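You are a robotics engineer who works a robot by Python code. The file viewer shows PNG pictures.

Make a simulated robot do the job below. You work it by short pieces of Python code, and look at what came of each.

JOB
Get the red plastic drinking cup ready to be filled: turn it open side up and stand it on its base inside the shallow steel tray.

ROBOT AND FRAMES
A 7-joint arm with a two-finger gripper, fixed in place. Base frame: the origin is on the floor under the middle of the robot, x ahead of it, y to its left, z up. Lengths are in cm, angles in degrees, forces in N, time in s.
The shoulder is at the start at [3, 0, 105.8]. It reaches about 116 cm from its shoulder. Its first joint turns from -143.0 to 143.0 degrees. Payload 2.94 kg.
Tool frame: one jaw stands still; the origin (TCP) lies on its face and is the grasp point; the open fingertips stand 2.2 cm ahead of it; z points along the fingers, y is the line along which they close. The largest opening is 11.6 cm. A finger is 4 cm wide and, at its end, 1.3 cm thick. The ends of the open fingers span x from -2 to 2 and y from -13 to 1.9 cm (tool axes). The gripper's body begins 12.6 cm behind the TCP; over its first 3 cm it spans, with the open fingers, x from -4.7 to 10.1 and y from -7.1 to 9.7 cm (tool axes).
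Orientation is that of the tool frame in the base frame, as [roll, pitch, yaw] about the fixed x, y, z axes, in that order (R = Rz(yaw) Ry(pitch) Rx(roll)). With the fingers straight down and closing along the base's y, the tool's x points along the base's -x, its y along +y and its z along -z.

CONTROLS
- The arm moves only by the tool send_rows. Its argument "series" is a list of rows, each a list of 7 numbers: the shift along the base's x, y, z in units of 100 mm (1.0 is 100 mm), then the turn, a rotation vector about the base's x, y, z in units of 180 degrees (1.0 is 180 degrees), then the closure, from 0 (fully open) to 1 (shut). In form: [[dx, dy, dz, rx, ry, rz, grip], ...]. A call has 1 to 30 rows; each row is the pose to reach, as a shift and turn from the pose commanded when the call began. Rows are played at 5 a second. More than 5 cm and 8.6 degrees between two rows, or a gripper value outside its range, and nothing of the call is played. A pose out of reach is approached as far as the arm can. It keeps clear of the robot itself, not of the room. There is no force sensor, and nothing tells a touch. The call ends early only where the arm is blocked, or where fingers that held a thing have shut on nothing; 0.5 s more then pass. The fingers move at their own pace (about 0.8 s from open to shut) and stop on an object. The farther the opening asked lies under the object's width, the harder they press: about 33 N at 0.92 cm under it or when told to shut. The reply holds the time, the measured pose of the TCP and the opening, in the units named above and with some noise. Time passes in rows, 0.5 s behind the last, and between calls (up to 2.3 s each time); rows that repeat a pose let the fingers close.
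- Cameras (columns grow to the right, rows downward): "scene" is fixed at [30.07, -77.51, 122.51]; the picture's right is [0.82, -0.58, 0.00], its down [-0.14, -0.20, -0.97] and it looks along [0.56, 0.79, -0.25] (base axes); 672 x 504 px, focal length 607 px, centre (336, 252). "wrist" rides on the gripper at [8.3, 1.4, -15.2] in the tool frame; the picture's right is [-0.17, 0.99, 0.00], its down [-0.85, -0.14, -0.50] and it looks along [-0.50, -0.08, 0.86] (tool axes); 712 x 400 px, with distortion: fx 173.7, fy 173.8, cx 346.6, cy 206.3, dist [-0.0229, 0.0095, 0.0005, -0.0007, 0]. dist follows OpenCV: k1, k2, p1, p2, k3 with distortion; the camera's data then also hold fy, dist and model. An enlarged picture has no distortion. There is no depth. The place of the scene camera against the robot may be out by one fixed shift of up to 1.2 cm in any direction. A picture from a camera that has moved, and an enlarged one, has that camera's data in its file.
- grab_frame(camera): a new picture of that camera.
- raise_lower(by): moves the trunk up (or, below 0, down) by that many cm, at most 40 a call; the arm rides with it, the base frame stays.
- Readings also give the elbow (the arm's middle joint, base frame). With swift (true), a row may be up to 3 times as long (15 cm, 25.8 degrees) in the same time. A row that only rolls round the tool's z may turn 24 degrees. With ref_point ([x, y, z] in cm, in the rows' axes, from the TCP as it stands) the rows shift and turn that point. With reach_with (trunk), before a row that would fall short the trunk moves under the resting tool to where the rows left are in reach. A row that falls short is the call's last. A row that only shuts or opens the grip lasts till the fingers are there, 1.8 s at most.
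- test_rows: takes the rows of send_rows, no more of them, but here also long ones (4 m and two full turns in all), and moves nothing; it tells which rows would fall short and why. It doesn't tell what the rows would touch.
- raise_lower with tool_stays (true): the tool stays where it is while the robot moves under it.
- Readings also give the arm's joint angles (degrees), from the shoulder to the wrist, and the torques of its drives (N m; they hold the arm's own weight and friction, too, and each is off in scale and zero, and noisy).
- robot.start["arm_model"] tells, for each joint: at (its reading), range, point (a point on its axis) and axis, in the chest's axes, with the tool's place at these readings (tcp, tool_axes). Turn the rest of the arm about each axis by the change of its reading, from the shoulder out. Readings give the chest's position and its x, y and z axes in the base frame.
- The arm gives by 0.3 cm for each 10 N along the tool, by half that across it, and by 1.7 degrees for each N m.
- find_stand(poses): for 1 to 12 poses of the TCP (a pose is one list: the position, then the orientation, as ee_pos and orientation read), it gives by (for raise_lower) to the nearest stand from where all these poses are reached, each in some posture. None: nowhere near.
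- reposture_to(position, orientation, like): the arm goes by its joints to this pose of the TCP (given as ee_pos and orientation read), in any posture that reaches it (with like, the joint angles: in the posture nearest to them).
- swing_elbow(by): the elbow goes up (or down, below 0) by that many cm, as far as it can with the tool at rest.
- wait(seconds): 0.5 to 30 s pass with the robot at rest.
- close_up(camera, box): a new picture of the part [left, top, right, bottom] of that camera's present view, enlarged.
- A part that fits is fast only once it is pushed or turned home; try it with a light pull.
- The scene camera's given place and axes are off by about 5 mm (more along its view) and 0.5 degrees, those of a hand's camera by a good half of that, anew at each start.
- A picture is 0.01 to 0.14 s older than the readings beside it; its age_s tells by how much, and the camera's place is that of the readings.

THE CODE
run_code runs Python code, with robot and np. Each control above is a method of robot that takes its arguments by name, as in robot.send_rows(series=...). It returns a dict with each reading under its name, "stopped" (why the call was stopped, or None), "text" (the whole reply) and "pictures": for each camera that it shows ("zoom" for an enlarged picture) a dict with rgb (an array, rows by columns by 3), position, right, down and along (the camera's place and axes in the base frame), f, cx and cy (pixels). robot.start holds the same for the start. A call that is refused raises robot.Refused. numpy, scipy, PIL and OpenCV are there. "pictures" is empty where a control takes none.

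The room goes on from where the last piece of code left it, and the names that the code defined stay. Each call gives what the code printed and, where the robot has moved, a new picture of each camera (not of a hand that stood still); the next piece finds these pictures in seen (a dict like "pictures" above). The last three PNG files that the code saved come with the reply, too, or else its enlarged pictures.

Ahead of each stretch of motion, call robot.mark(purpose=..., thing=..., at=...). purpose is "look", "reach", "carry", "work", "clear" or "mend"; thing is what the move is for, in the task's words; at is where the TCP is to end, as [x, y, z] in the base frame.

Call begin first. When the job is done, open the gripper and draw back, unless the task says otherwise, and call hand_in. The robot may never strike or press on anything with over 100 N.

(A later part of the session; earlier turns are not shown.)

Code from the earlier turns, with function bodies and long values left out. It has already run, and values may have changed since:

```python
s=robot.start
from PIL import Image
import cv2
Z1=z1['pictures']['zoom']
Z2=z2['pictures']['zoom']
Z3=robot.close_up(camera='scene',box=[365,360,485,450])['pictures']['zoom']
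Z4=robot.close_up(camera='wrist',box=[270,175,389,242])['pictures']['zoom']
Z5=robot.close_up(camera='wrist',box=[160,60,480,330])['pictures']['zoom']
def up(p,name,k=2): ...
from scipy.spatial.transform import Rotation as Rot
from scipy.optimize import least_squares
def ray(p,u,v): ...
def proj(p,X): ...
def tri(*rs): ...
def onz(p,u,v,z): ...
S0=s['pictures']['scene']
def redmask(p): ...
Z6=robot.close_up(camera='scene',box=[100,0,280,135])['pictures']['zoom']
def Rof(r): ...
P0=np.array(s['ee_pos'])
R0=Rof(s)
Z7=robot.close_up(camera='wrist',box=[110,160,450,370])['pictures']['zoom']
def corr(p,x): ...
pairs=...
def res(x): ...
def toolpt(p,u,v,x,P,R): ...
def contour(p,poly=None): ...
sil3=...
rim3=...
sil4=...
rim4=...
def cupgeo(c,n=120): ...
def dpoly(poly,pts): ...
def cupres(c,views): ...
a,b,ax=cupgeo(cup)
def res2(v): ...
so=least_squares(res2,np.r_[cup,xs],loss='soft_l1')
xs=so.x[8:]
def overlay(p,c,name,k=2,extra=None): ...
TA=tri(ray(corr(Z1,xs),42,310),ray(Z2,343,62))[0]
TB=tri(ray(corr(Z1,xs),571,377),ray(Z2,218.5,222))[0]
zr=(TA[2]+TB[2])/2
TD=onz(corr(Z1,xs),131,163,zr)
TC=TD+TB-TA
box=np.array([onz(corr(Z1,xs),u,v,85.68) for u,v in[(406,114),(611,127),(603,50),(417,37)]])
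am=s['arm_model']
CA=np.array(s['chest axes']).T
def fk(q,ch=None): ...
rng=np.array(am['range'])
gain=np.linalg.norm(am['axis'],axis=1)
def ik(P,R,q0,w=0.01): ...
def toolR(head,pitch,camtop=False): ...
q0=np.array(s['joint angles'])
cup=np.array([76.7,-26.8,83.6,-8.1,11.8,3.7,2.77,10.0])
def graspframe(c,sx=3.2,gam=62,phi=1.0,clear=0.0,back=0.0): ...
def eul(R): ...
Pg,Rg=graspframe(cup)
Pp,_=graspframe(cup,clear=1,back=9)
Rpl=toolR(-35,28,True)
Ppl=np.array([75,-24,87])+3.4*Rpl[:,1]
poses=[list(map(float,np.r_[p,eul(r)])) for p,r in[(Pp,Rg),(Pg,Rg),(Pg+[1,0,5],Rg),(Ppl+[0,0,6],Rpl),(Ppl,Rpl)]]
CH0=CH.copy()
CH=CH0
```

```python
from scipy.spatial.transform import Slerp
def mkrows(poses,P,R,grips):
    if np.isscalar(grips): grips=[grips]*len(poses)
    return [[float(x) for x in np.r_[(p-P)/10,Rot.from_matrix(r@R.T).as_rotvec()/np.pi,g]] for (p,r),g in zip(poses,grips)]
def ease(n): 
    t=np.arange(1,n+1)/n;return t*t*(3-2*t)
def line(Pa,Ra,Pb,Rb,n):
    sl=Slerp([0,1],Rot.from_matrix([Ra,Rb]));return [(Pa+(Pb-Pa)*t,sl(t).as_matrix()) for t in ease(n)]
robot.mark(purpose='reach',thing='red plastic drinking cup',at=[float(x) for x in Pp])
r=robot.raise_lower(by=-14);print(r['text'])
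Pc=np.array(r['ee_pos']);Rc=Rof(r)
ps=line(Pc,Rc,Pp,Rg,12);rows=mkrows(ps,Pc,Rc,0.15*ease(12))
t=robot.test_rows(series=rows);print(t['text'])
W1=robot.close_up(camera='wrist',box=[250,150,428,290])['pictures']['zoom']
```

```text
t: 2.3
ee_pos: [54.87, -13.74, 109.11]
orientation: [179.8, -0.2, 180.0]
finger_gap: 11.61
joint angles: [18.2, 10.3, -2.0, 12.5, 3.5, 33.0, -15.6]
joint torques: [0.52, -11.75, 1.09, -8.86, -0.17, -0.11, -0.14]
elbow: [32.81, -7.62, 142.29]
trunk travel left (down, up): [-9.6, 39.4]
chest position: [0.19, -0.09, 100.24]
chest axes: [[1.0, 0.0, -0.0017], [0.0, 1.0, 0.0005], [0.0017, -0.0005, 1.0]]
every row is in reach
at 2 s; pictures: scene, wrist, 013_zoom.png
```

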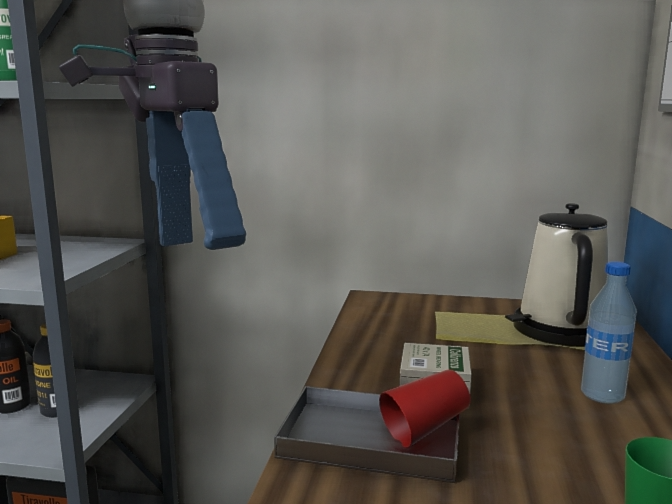

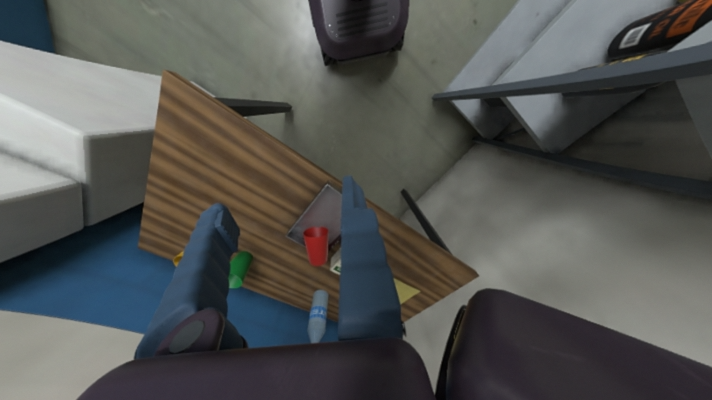

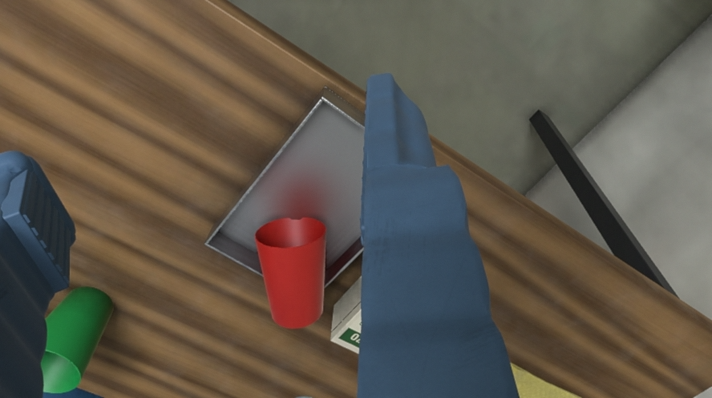

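```python
r1=r;P1=Pc.copy();R1=Rc.copy()
W1b=robot.close_up(camera='wrist',box=[262,178,422,268])['pictures']['zoom']
Z8=robot.close_up(camera='scene',box=[0,0,344,258])['pictures']['zoom']
xs=np.array([0.6,-0.6,0.41,0.1,-0.09,-0.3])
pts=np.array([[8.3,1.4,-15.2],[10.1,1.4,-15.6],[0,0,2.2],[0,0,-12.6],[-4.7,-7.1,-12.6],[0,0,-20.3]])
im=cv2.resize(Z8['rgb'],None,fx=2,fy=2,interpolation=cv2.INTER_CUBIC)
im=np.clip(im.astype(float)*1.7,0,255).astype(np.uint8)
for u in proj(corr(Z8,xs),P1+pts@R1.T): cv2.circle(im,(int(u[0]*2),int(u[1]*2)),3,(255,255,0),-1)
Image.fromarray(im).save('a.png');overlay(W1b,cup,'b.png')
```

```text
at 2 s; pictures: a.png, b.png
```

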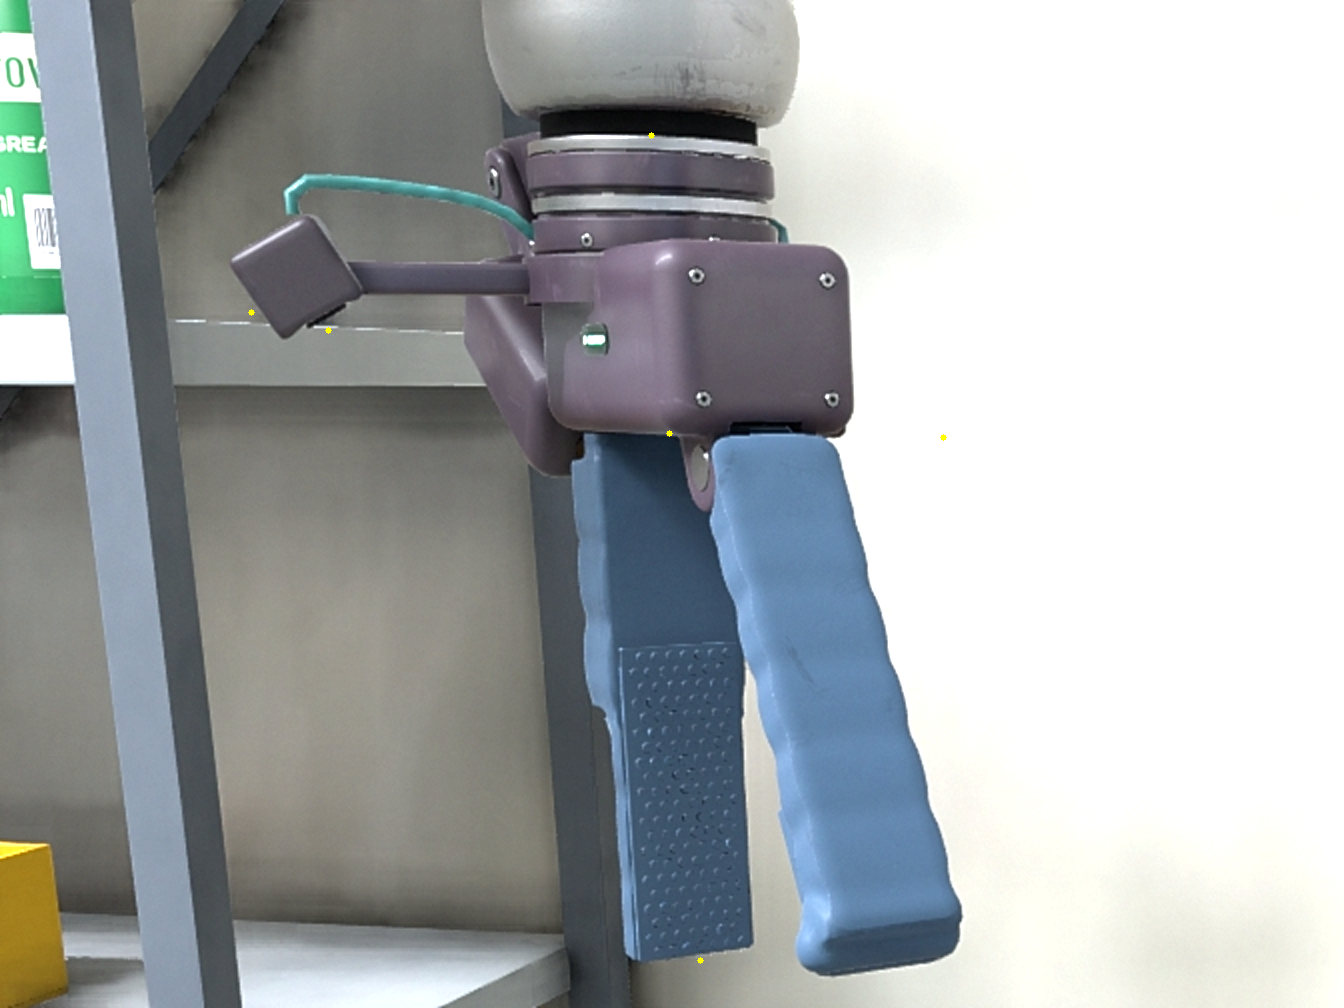

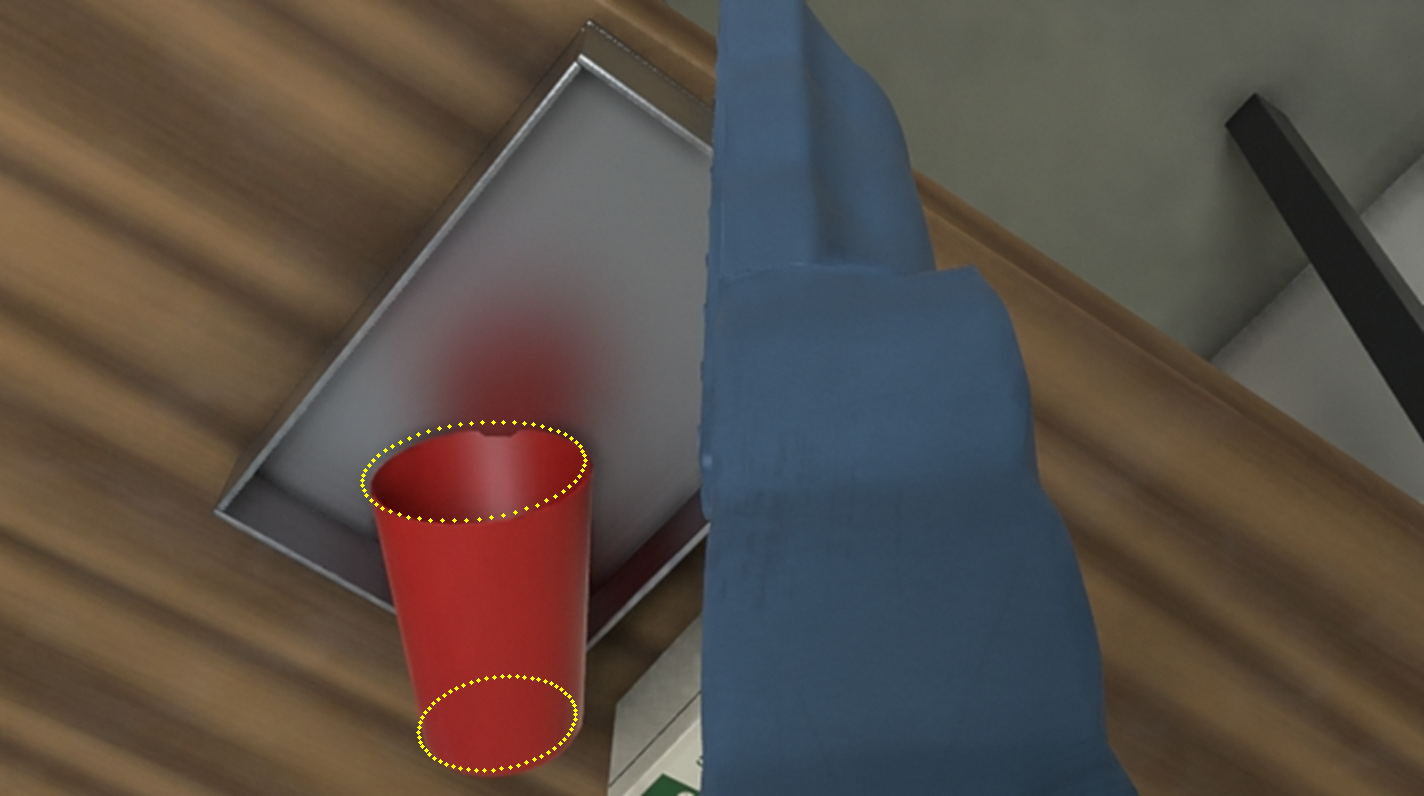

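```python
r=robot.send_rows(series=rows);print(r['text'],r['stopped'])
r2=r;P2=np.array(r['ee_pos']);R2=Rof(r)
W2=robot.close_up(camera='wrist',box=[150,110,490,301])['pictures']['zoom']
Z9=robot.close_up(camera='scene',box=[255,300,495,480])['pictures']['zoom']
overlay(W2,cup,'a.png');overlay(corr(Z9,xs),cup,'b.png',extra=P2+np.array([[1.7,0,2.2],[-1.7,0,2.2],[0,0,0]])@R2.T)
```

```text
t: 5.9
ee_pos: [74.73, -22.07, 91.48]
orientation: [180.0, 39.9, 171.0]
finger_gap: 10.09
joint angles: [13.2, 14.2, 7.1, 21.2, 3.3, 4.4, -20.6]
joint torques: [1.18, -13.49, -0.1, -7.98, -0.09, -1.25, -0.08]
elbow: [38.33, -14.81, 129.27]
joints allow a turn about the tool's z of: [220.0, -170.0]
trunk travel left (down, up): [-9.6, 39.4]
chest position: [0.21, -0.12, 100.23]
chest axes: [[1.0, 0.0, -0.0019], [0.0, 1.0, 0.0008], [0.0019, -0.0008, 1.0]] None
at 6 s; pictures: scene, wrist, a.png, b.png
```

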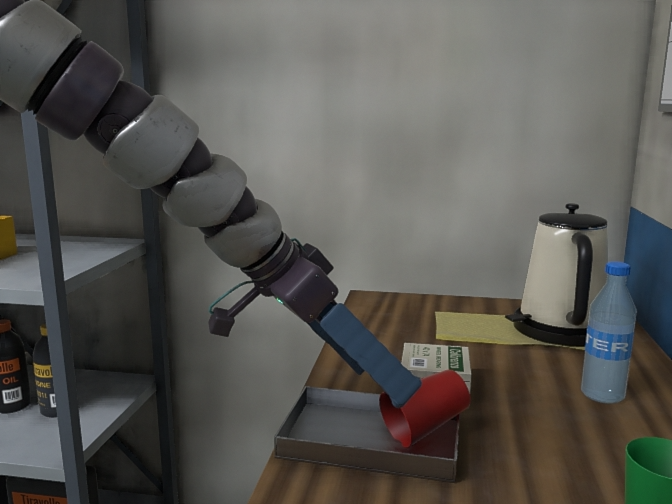

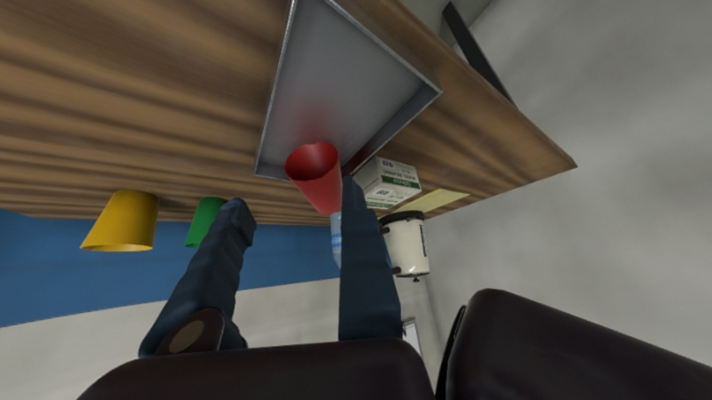

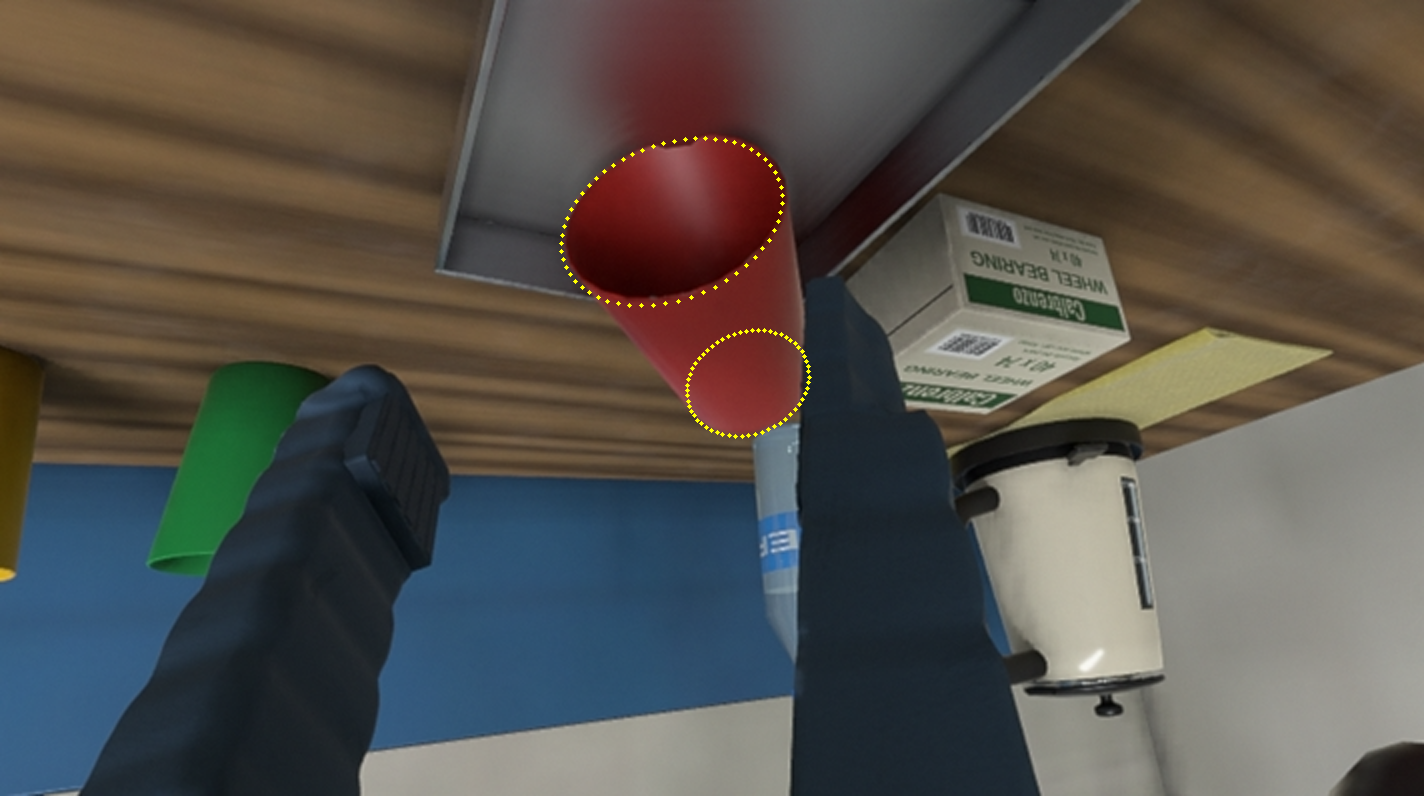

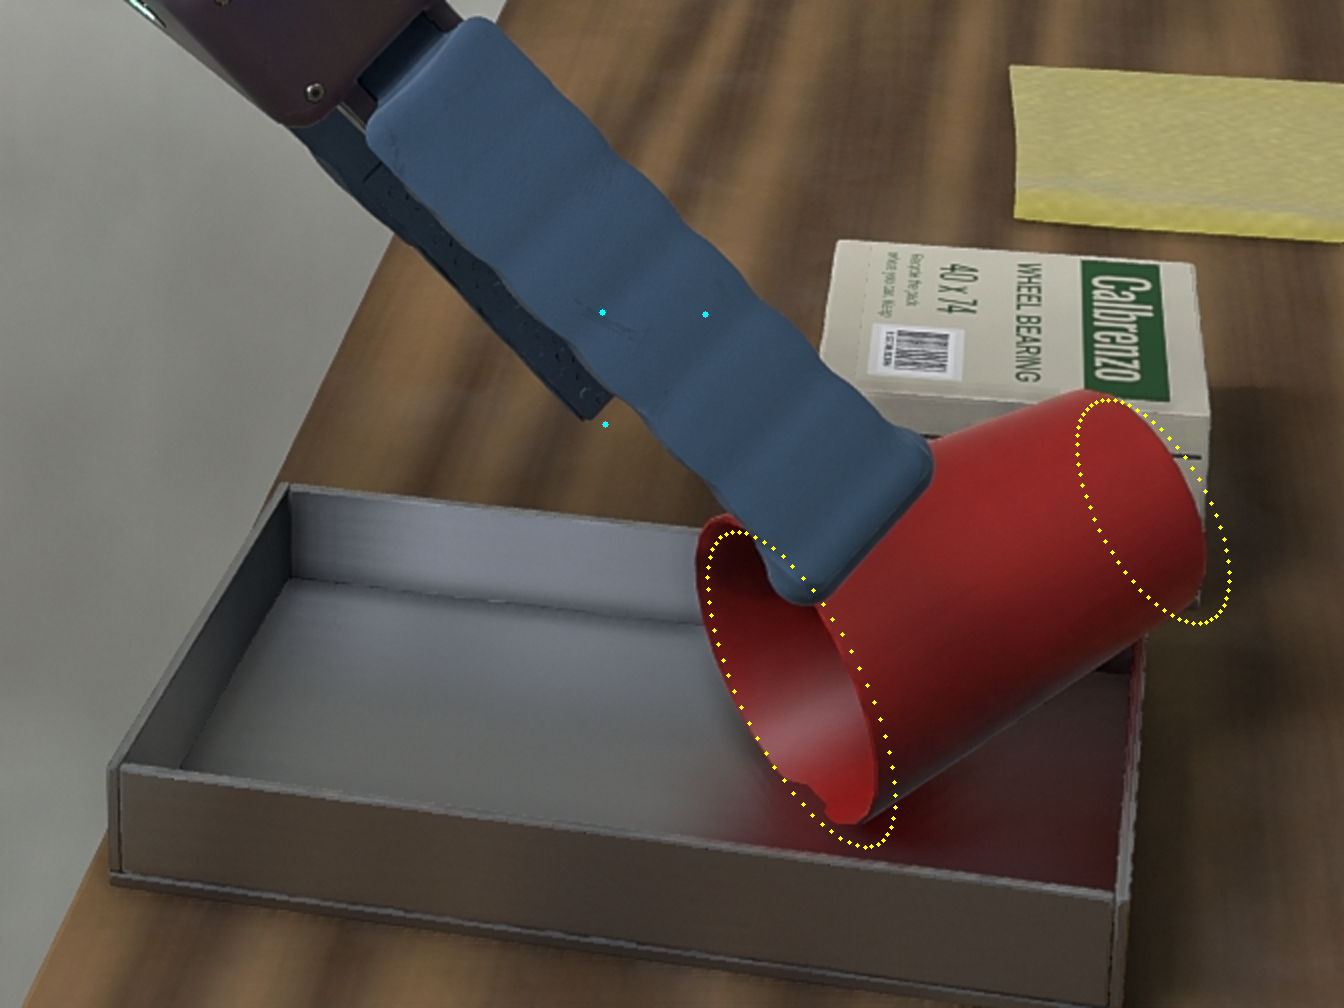

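```python
W2b=robot.close_up(camera='wrist',box=[242,132,398,220])['pictures']['zoom']
W2c=robot.close_up(camera='wrist',box=[170,0,530,202])['pictures']['zoom']
def upb(p,name,g=1.5,k=2):
    im=cv2.resize(p['rgb'],None,fx=k,fy=k,interpolation=cv2.INTER_CUBIC)
    Image.fromarray(np.clip(im.astype(float)*g,0,255).astype(np.uint8)).save(name)
upb(W2b,'a.png');upb(W2c,'b.png');upb(W1b,'c.png',1.2)
```

```text
at 6 s; pictures: a.png, b.png, c.png
```

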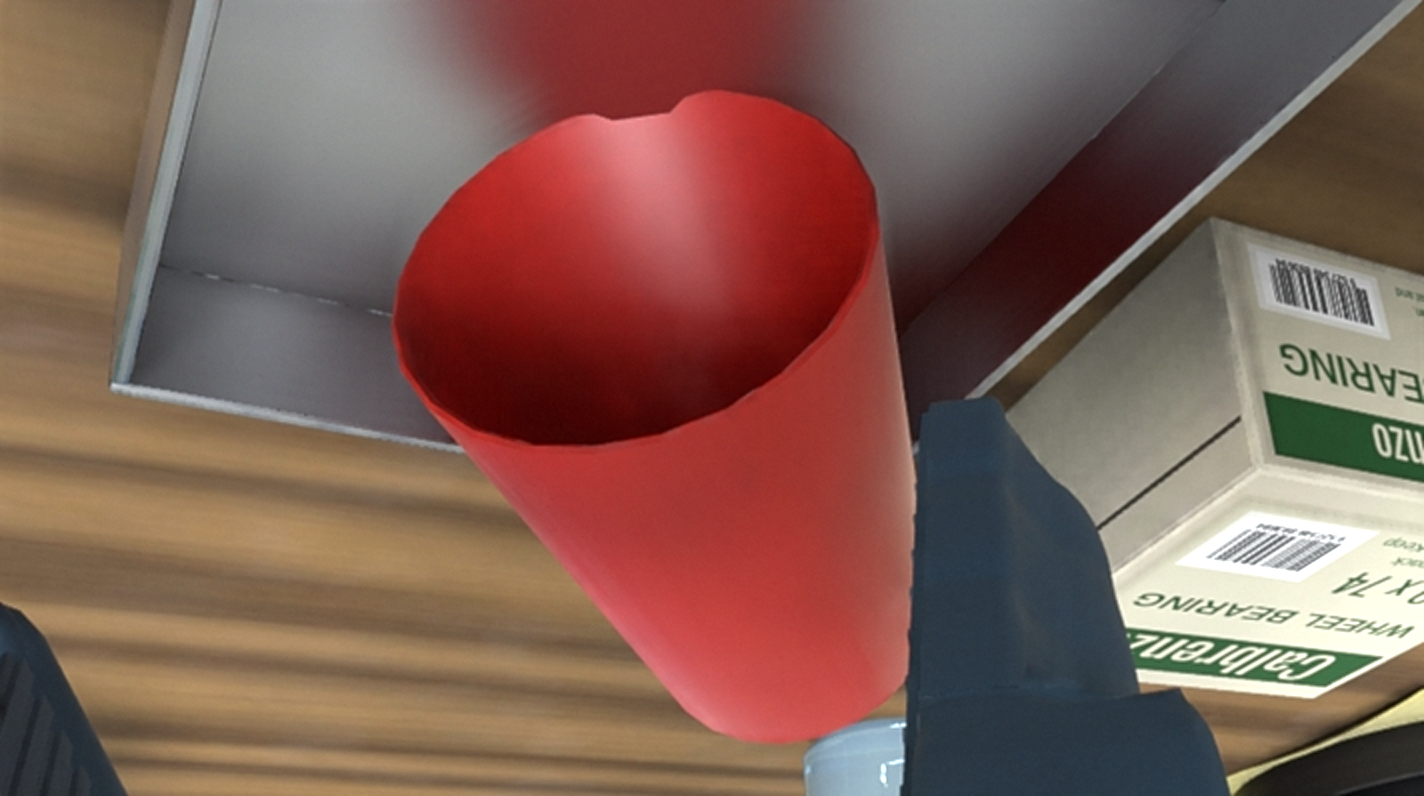

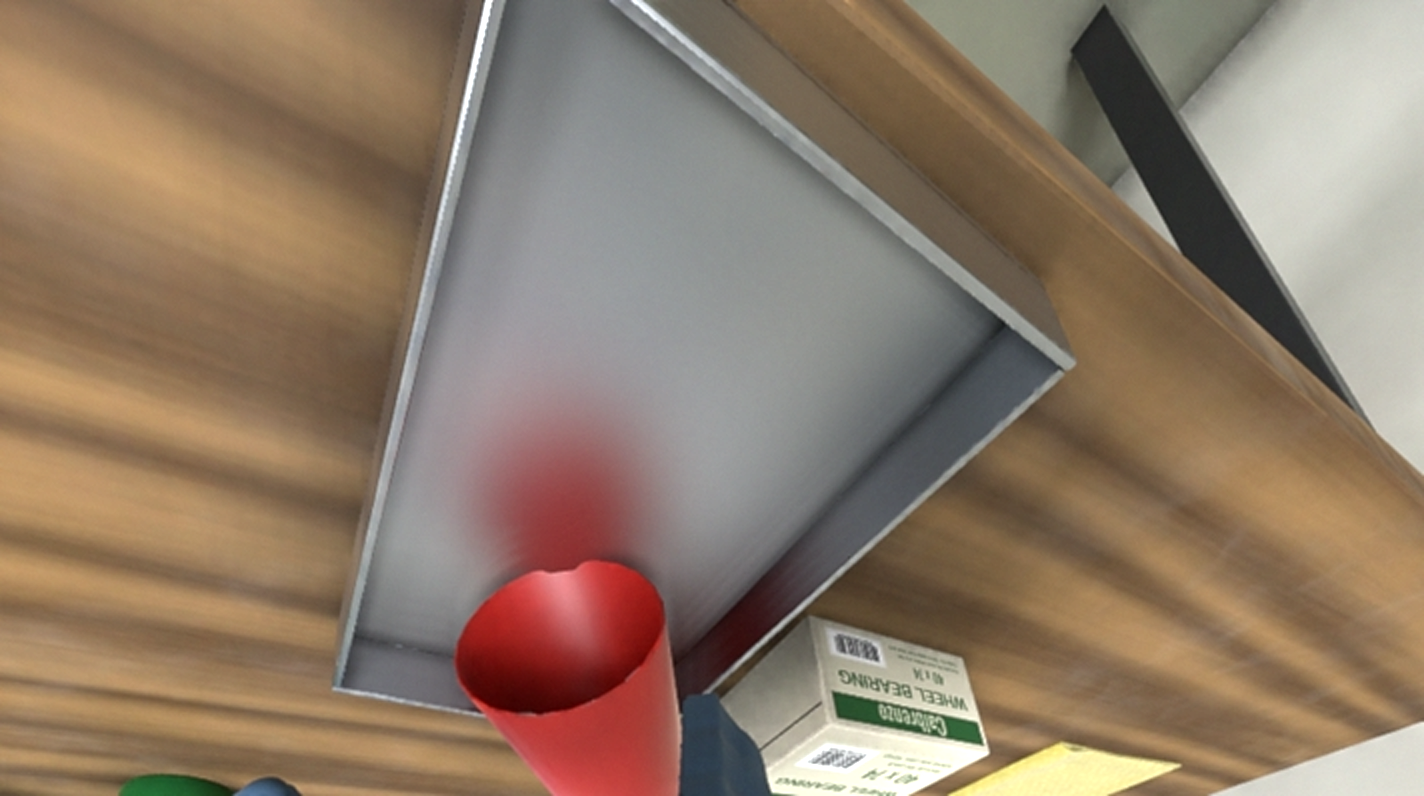

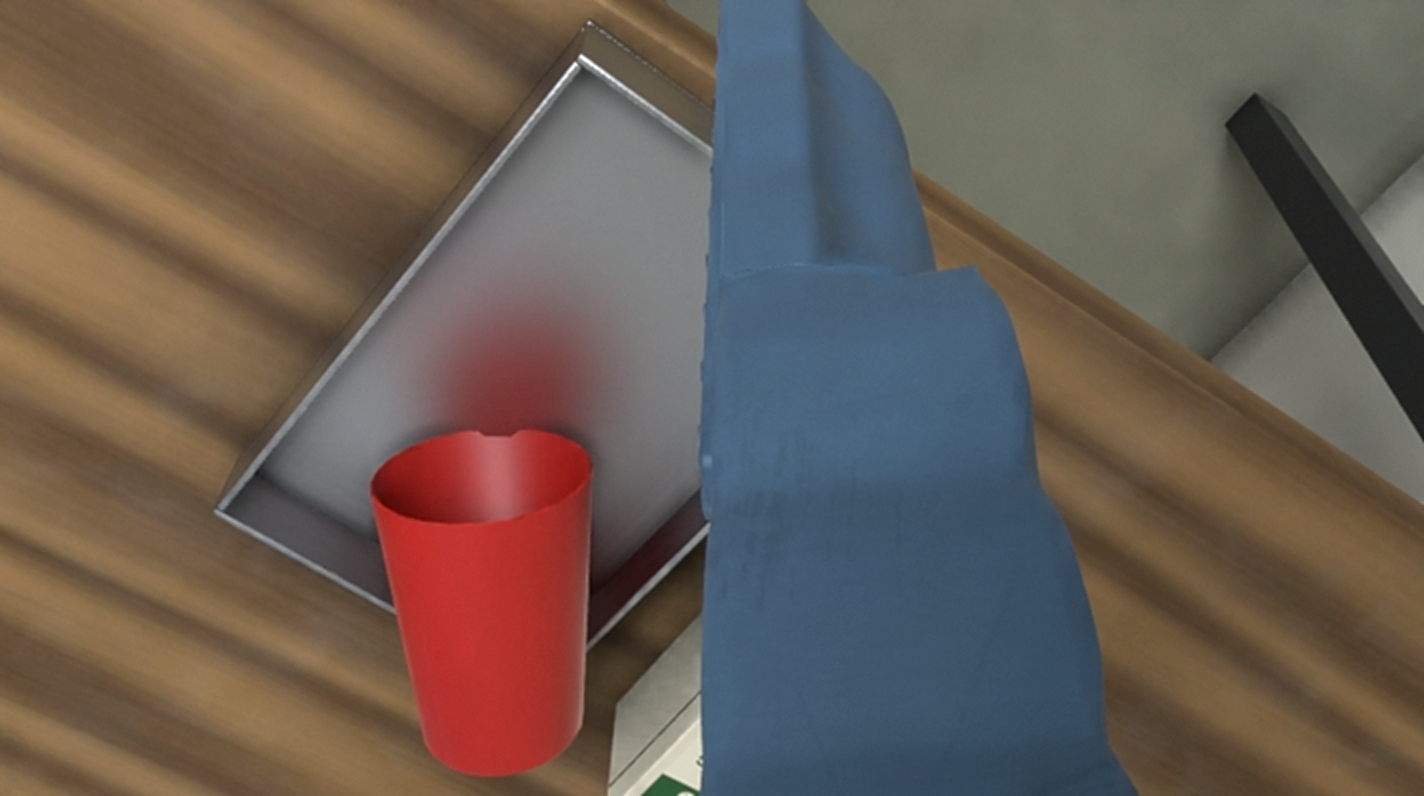

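```python
def wcorr(p,xw,R,xn=None):
    x=np.r_[R@xw[:3],R@xw[3:]]
    return corr(p,x if xn is None else x+xn)
sil5=np.array([(391,320),(401,370),(467,452),(560,566),(685,710),(730,737),(780,744),(860,721),(895,695),(910,440),(897,340),(877,195),(855,147),(790,105),(720,90),(560,122),(480,171),(420,235)])/2
rim5=np.array([(391,320),(403,372),(440,415),(530,450),(600,450),(700,424),(790,372),(850,297),(879,225),(876,195),(855,147),(790,105),(720,90),(560,122),(480,171),(420,235)])/2
sil6=np.array([(370,490),(395,610),(425,745),(455,769),(495,776),(550,761),(582,722),(588,600),(593,465),(575,441),(535,430),(450,435),(400,453)])/2
rim6=np.array([(370,490),(392,512),(450,523),(510,518),(565,497),(592,467),(575,441),(535,430),(450,435),(400,453)])/2
cams={'Z1':(Z1,-1),'Z3':(Z3,-1),'Z6':(Z6,-1),'Z8':(Z8,-1),'Z9':(Z9,-1),'Z2':(Z2,0),'Z4':(Z4,0),'Z7':(Z7,0),'W1b':(W1b,1),'W2':(W2,2),'W2b':(W2b,2),'W2c':(W2c,2)}
PR=[(P0,R0),(P1,R1),(P2,R2)]
obs={'A':[('Z9',107,765),('Z2',686,124),('W1b',581,55)],
'B':[('Z9',1131,897),('Z4',324,433),('W1b',214,512),('W2b',109,391)],
'D':[('Z9',281,482),('W2c',1077,363)],
'Ab':[('Z9',109,884),('W1b',589,20)],
'Df':[('Z9',292,577),('W2c',1011,319)],
'bx1':[('Z3',398,100),('W2b',1258,467)],
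'bx2':[('Z9',836,239),('W2',1130,339)],
'bx3':[('Z9',1195,263),('W2',989,414)],
'bx4':[('Z3',1188,160),('Z4',753,778)],
'cl':[('Z9',1009,65),('W2',1334,352)]}
names=list(obs)
def getcams(v):
    return {k:(corr(p,v[8:14]) if i<0 else wcorr(p,v[14:20],PR[i][1],v[20+6*i:26+6*i])) for k,(p,i) in cams.items()}
def rr(p,X,u,v): return (proj(p,X)[0]-[u/2,v/2])*np.linalg.norm(X-p['position'])/p['f']
def ba(v):
    C=getcams(v);r=[]
    for j,n in enumerate(names):
        for c,u,w in obs[n]: r+=list(rr(C[c],v[40+3*j:43+3*j],u,w)/(.2 if n in('cl','Df') else .07))
    hw,zt=v[38:40]
    for c,i,sx,u,w in[('Z6',0,1,414,884),('Z6',0,-1,644,879),('Z8',1,1,638,960),('Z8',1,-1,753,946),('Z9',2,1,589,421),('W2b',2,1,926,404)]:
        r+=list(rr(C[c],PR[i][0]+PR[i][1]@[sx*hw,0,zt],u,w)/.1)
    r+=list(cupres(v[:8],[(C['Z3'],sil3,rim3),(C['Z4'],sil4,rim4),(C['W2b'],sil5,rim5),(C['W1b'],sil6,rim6)])/.1)
    r+=list(v[8:11]/.9)+list(v[11:14]/.35)+list(v[14:17]/.25)+list(v[17:20]/.25)+list(v[20:38]/np.tile([.06]*3+[.1]*3,3))+[(hw-1.7)/.2,(zt-2.2)/.15]
    return np.array(r)
X0=np.concatenate([tri(*[ray(cams[c][0],u/2,w/2) for c,u,w in obs[n]])[0] for n in names])
so=least_squares(ba,np.r_[cup,xs,np.zeros(24),1.7,2.2,X0]);v=so.x
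cup=v[:8];xs=v[8:14];xw=v[14:20];PT={n:v[40+3*j:43+3*j] for j,n in enumerate(names)}
print('cup',cup,'\nxs',xs,'\nxw',xw,'\n',v[20:40]);print(PT);print(so.fun.std(),np.abs(so.fun).max());print(so.fun[:58])
C=getcams(v);TA,TB,TD=PT['A'],PT['B'],PT['D'];TC=TB+TD-TA
a,b,ax=cupgeo(cup);print('lowest',a[:,2].min(),TC,(TB+TD)/2)
Wc=wcorr(W2,xw,R2);Z7c=wcorr(Z7,xw,R0)
for n,u,w,x in [('pad tip near',397,385,1.6),('pad root near',368,462,1.6),('pad tip far',450,480,-1.6),('pad root far',433,555,-1.6),('tip',365,366,1.9),('outer',300,410,2)]:
    print(n,toolpt(Wc,u/2,w/2,x,P2,R2))
overlay(C['W2b'],cup,'a.png',extra=np.array([TA,TB,TC,TD]))
```

```text
cup [ 76.82 -26.73  83.79  -8.14  12.26   3.68   2.76   9.9 ] 
xs [ 0.42 -1.18  0.2   0.09 -0.44 -0.27] 
xw [-0.35 -0.13  0.12 -0.03  0.09  0.07] 
 [ 0.02  0.02 -0.01  0.06 -0.04  0.04 -0.04 -0.03  0.01 -0.08  0.08 -0.07  0.04 -0.    0.02 -0.   -0.02  0.03  1.74  2.23]
{'A': array([ 63.02, -20.27,  82.96]), 'B': array([ 77.54, -36.68,  82.98]), 'D': array([ 73.51, -10.94,  82.91]), 'Ab': array([ 63.04, -20.31,  80.08]), 'Df': array([ 73.31, -12.01,  80.9 ]), 'bx1': array([ 84.84, -18.64,  85.51]), 'bx2': array([ 91.77, -11.66,  85.55]), 'bx3': array([ 99.07, -18.51,  85.49]), 'bx4': array([ 91.77, -25.62,  85.47]), 'cl': array([116.92,   6.7 ,  80.29])}
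0.47309709463413796 2.1027251471859407
[-0.44  0.15 -0.14  0.7   0.05 -0.24 -0.95  0.79 -0.07  0.37 -0.72  0.39  0.63  0.14 -0.1   0.12  0.03  0.11  0.34 -0.17  0.03 -0.4   0.67 -0.65
 -0.13 -0.61 -0.08  0.28  0.11  0.27 -0.02  0.15  0.06  0.13  0.06 -0.59 -0.25 -0.55 -1.12  0.99 -0.32  1.46  0.01  0.26  0.09  0.19 -0.4  -0.7
  0.18 -0.26  0.14  0.77  0.27  0.48  0.07 -0.3  -0.11  0.66]
lowest 80.1923534958904 [ 88.03 -27.35  82.94] [ 75.52 -23.81  82.95]
pad tip near [  1.6  -10.24   0.18]
pad root near [ 1.6  -8.88 -3.42]
pad tip far [ -1.6  -10.52   0.62]
pad root far [-1.6  -9.42 -2.55]
tip [  1.9  -11.41   1.  ]
outer [  2.   -11.57  -1.31]
at 6 s; pictures: a.png
```

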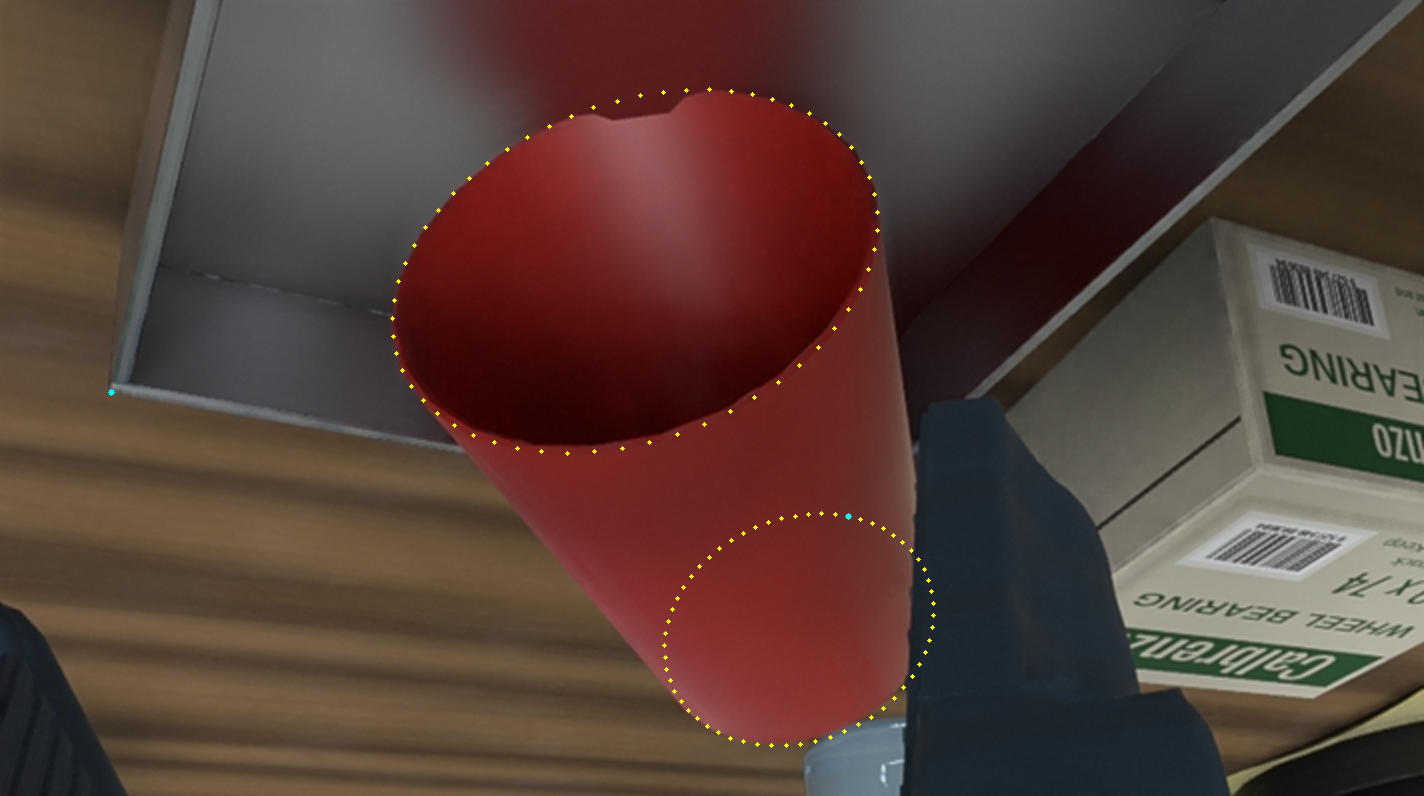

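```python
from scipy.spatial import cKDTree
wall=np.array([[*(p+(q-p)*t)[:2],z] for p,q in[(TA,TB),(TB,TC),(TC,TD),(TD,TA)] for t in np.linspace(0,1,150) for z in np.linspace(80.3,82.95,14)]);kd=cKDTree(wall)
def fingers(gap):
    g=lambda a,b,n:np.linspace(a,b,n)
    f1=np.array([[x,y,z] for x in g(-2,2,11) for y in g(0,1.3,4) for z in g(-4,2.2,20)])
    f2=np.array([[x,y,z] for x in g(-2,2,11) for y in g(-gap-2,-gap,5) for z in g(-4,1.8,20)])
    return f1,f2
for sx in(2.8,3.2,3.6):
  for gap in (8.2,9):
    P,R=graspframe(cup,sx=sx,clear=.3,back=0.1)
    print(sx,gap,[(round(kd.query(P+f@R.T)[0].min()-.3,2),round((P+f@R.T)[:,2].min(),2)) for f in fingers(gap)])
Pg,Rg2=graspframe(cup,sx=3.2,clear=.2,back=.1)
Cg=cup[:3]+3.2*ax; off=Rg2.T@(Cg-Pg);axt=Rg2.T@ax;print(Pg,eul(Rg2),off,axt)
def placeR(axt,head):
    R=toolR(head,28,True);d=R@axt;w=np.cross(d,[0,0,-1]);return Rot.from_rotvec(w/np.linalg.norm(w)*np.arcsin(np.linalg.norm(w))).as_matrix()@R
for h in(-30,-15,0,15,30):
    Rf=placeR(axt,h);Rz=lambda a:Rot.from_euler('z',a,degrees=True).as_matrix()
    sl=Slerp([0,1],Rot.from_matrix([Rg2,Rf@Rz(-180)]))
    ps=[(Pg,Rg2),(Pg+[0,0,6],Rg2)]
    for t in np.linspace(0,1,13)[1:]:
        R=sl(t).as_matrix()@Rz(180*t);Cc=(1-t)*(Cg+[0,0,6])+t*np.array([75.5,-23.8,93]);ps.append((Cc-R@off,R))
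    ps.append((ps[-1][0]-[0,0,6],Rf));ps.append((ps[-1][0]-Rf[:,2]*10+[0,0,5],Rf))
    print(h,robot.test_rows(series=mkrows(ps,Pp,Rg,0.15))['text'])
```

```text
2.8 8.2 [(np.float64(0.81), np.float64(81.49)), (np.float64(0.46), np.float64(81.75))]
2.8 9 [(np.float64(0.81), np.float64(81.49)), (np.float64(0.1), np.float64(81.75))]
3.2 8.2 [(np.float64(0.69), np.float64(81.57)), (np.float64(0.27), np.float64(81.84))]
3.2 9 [(np.float64(0.69), np.float64(81.57)), (np.float64(-0.1), np.float64(81.84))]
3.6 8.2 [(np.float64(0.55), np.float64(81.66)), (np.float64(0.08), np.float64(81.92))]
3.6 9 [(np.float64(0.55), np.float64(81.66)), (np.float64(-0.29), np.float64(81.92))]
[ 80.36 -23.62  84.54] [179.72  40.25 170.7 ] [-0.05 -3.58  0.13] [-0.88  0.02  0.47]
-30 every row is in reach
-15 every row is in reach
0 every row is in reach
15 every row is in reach
30 every row is in reach
at 6 s; pictures: scene, wrist
```

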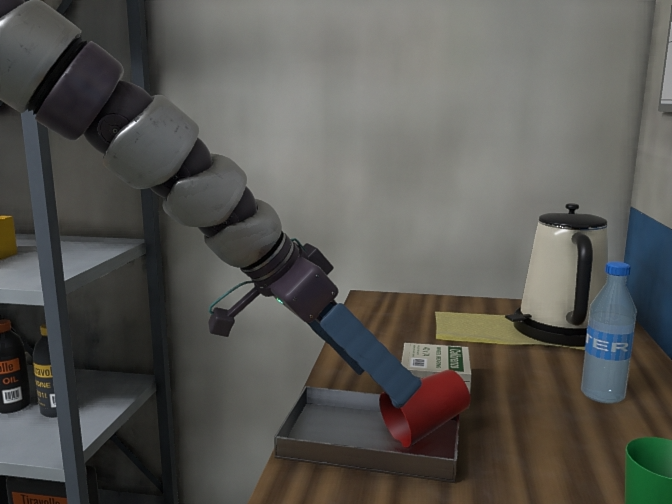

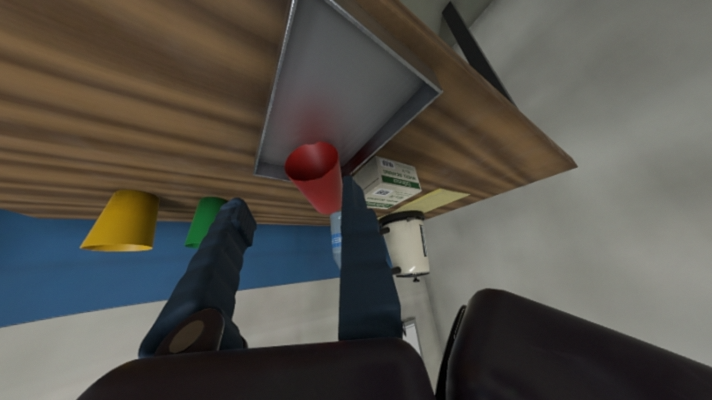

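```python
def now(n=5):
    Ps=[];Rs=[]
    w=s['pictures']['wrist'];Mc=R0.T@np.c_[w['right'],w['down'],w['along']];pc=R0.T@(w['position']-P0)
    for i in range(n):
        g=robot.grab_frame(camera='wrist')
        if 'ee_pos' in g: Ps.append(g['ee_pos']);Rs.append(Rof(g))
        else:
            w=g['pictures']['wrist'];R=np.c_[w['right'],w['down'],w['along']]@Mc.T;Rs.append(R);Ps.append(w['position']-R@pc)
    return np.mean(Ps,0),Rot.from_matrix(Rs).mean().as_matrix(),g
Pn,Rn,g=now();print(Pn,eul(Rn),g['text'],Pp,eul(Rg))
Pg,Rg2=graspframe(cup,sx=2.9,clear=.22,back=.25)
n=10;e=ease(n);sl=Slerp([0,1],Rot.from_matrix([Rn,Rg2]))
d=Rg2.T@(Pn-Pg)
ps=[(Pg+Rg2@(d*[1-t,1-t**2.5,1-t]),sl(t).as_matrix()) for t in e]
rows=mkrows(ps,Pn,Rn,0.15+0.16*np.minimum(1,np.arange(1,n+1)/5))
if np.linalg.norm(Pn-Pp)<.5:
    robot.mark(purpose='reach',thing='red plastic drinking cup',at=[float(x) for x in Pg])
    r=robot.send_rows(series=rows);print(r['text'],r['stopped'],Pg)
    W3=robot.close_up(camera='wrist',box=[200,110,440,245])['pictures']['zoom']
    Z10=robot.close_up(camera='scene',box=[315,345,495,480])['pictures']['zoom']
    overlay(wcorr(W3,xw,Rg2),cup,'a.png');overlay(corr(Z10,xs),cup,'b.png')
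```

```text
[ 74.77 -21.92  91.42] [179.86  39.9  170.92] taken [ 74.75 -22.    91.17] [179.73  39.8  170.75]
t: 8.4
ee_pos: [79.92, -23.64, 84.7]
orientation: [179.6, 40.3, 170.5]
finger_gap: 8.04
joint angles: [5.4, 19.0, 12.8, 16.8, 4.3, 5.1, -26.4]
joint torques: [1.56, -15.08, -1.18, -8.58, -0.16, -1.15, -0.04]
elbow: [43.11, -15.42, 121.89]
joints allow a turn about the tool's z of: [210.0, -150.0]
trunk travel left (down, up): [-9.6, 39.4]
chest position: [0.15, -0.08, 100.19]
chest axes: [[1.0, 0.0, -0.0022], [0.0, 1.0, 0.0008], [0.0022, -0.0008, 1.0]] None [ 79.99 -23.52  84.59]
at 8 s; pictures: scene, wrist, a.png, b.png
```

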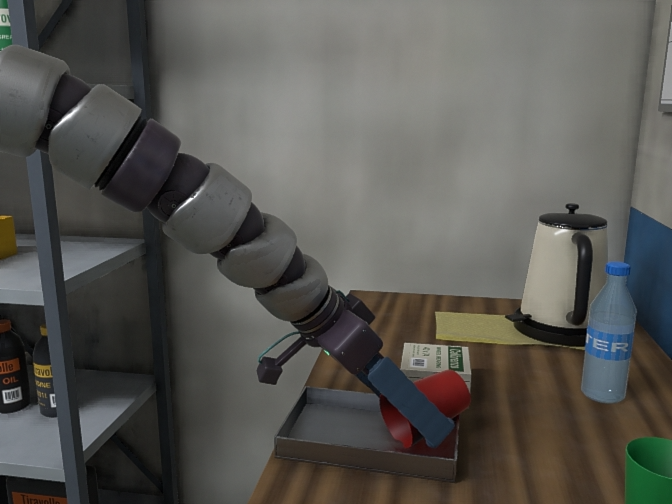

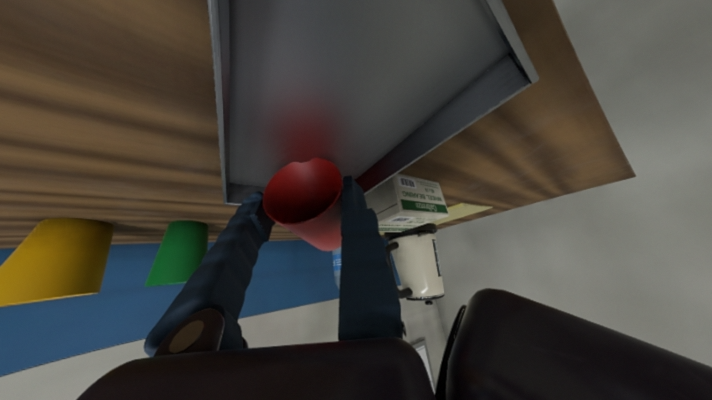

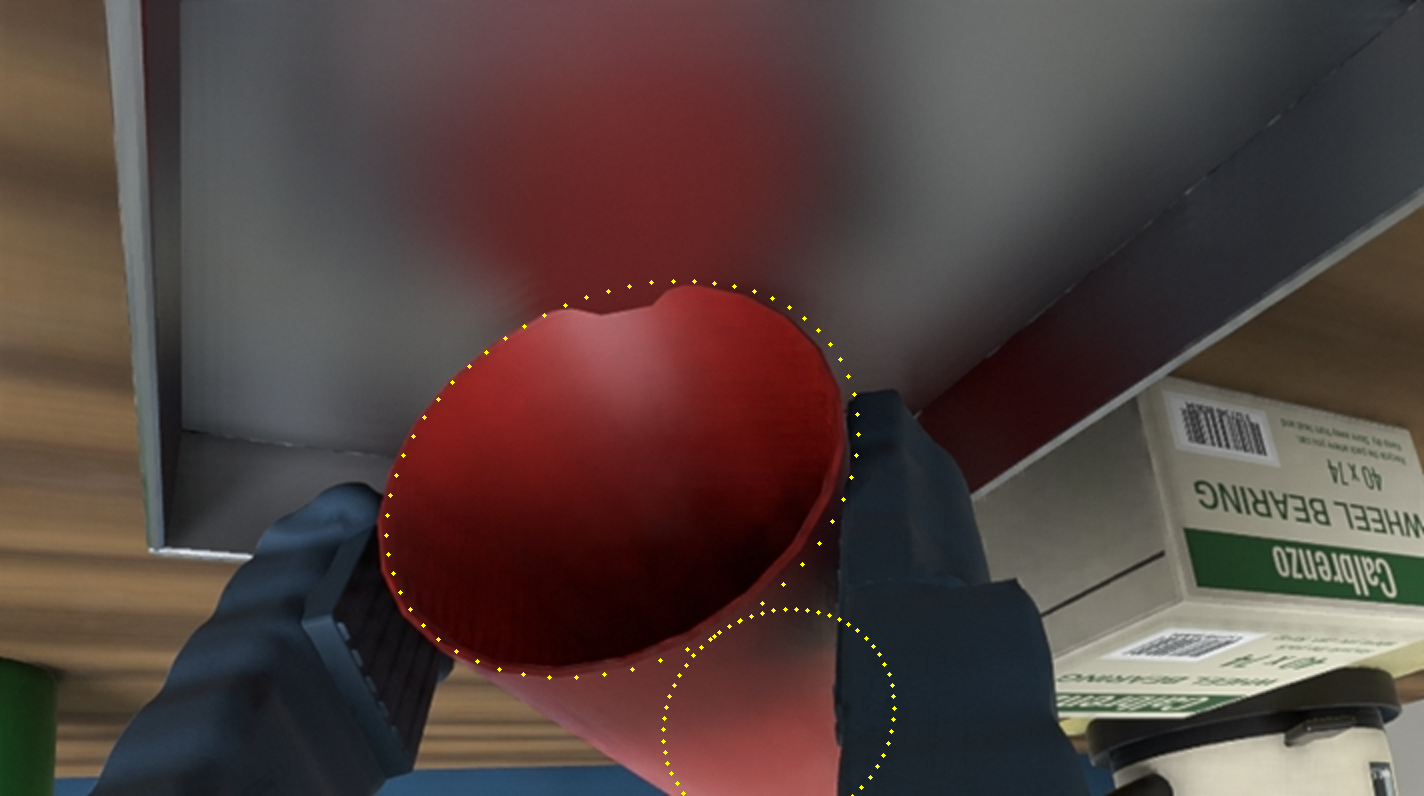

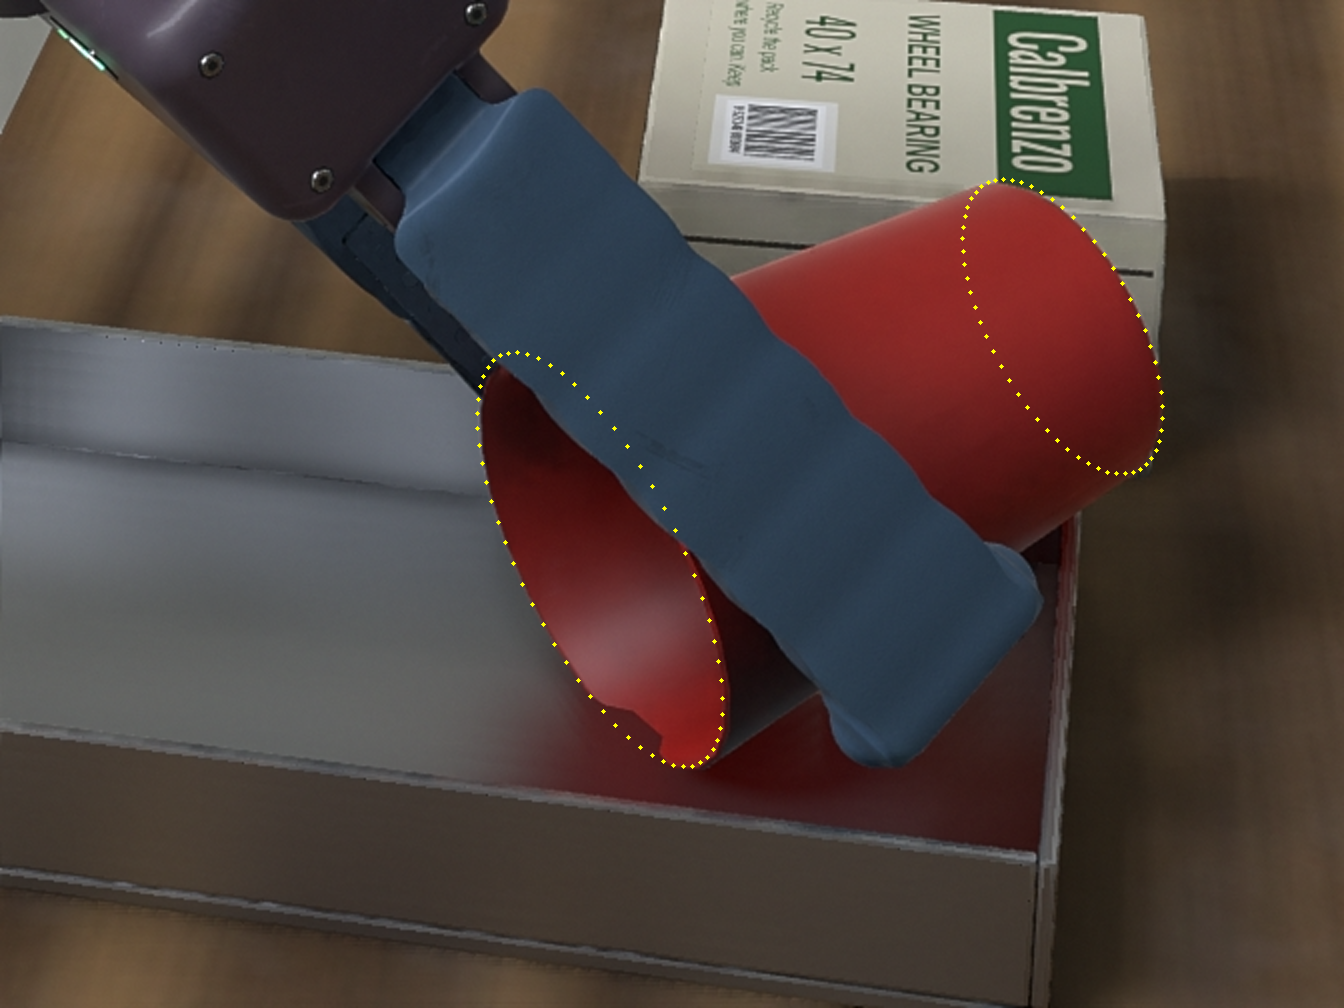

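```python
G=0.46
r=robot.send_rows(series=[[0,0,0,0,0,0,0.38],[0,0,0,0,0,0,G]]);print(r['text'],r['stopped'])
Pn,Rn,g=now();print(Pn,eul(Rn))
W3=robot.close_up(camera='wrist',box=[200,140,420,264])['pictures']['zoom']
Z10=robot.close_up(camera='scene',box=[315,345,495,480])['pictures']['zoom']
overlay(wcorr(W3,xw,Rn),cup,'a.png');overlay(corr(Z10,xs),cup,'b.png')
print('green',onz(Z5,270,255,80),'yellow',onz(W2,0,185,80))
```

```text
t: 9.4
ee_pos: [79.94, -23.67, 84.71]
orientation: [179.5, 40.1, 170.6]
finger_gap: 6.88
joint angles: [5.4, 19.0, 12.8, 16.7, 4.3, 5.3, -26.4]
joint torques: [1.71, -15.57, -0.97, -10.46, -0.07, -1.47, -0.04]
elbow: [42.98, -15.35, 121.72]
joints allow a turn about the tool's z of: [210.0, -150.0]
trunk travel left (down, up): [-9.6, 39.4]
chest position: [0.15, -0.08, 100.19]
chest axes: [[1.0, 0.0, -0.0022], [0.0, 1.0, 0.0008], [0.0022, -0.0008, 1.0]] None
[ 80.04 -23.52  84.76] [179.4   40.13 170.46]
green [ 87.05 -56.54  80.  ] yellow [ 78.89 -64.03  80.  ]
at 9 s; pictures: scene, wrist, a.png, b.png
```

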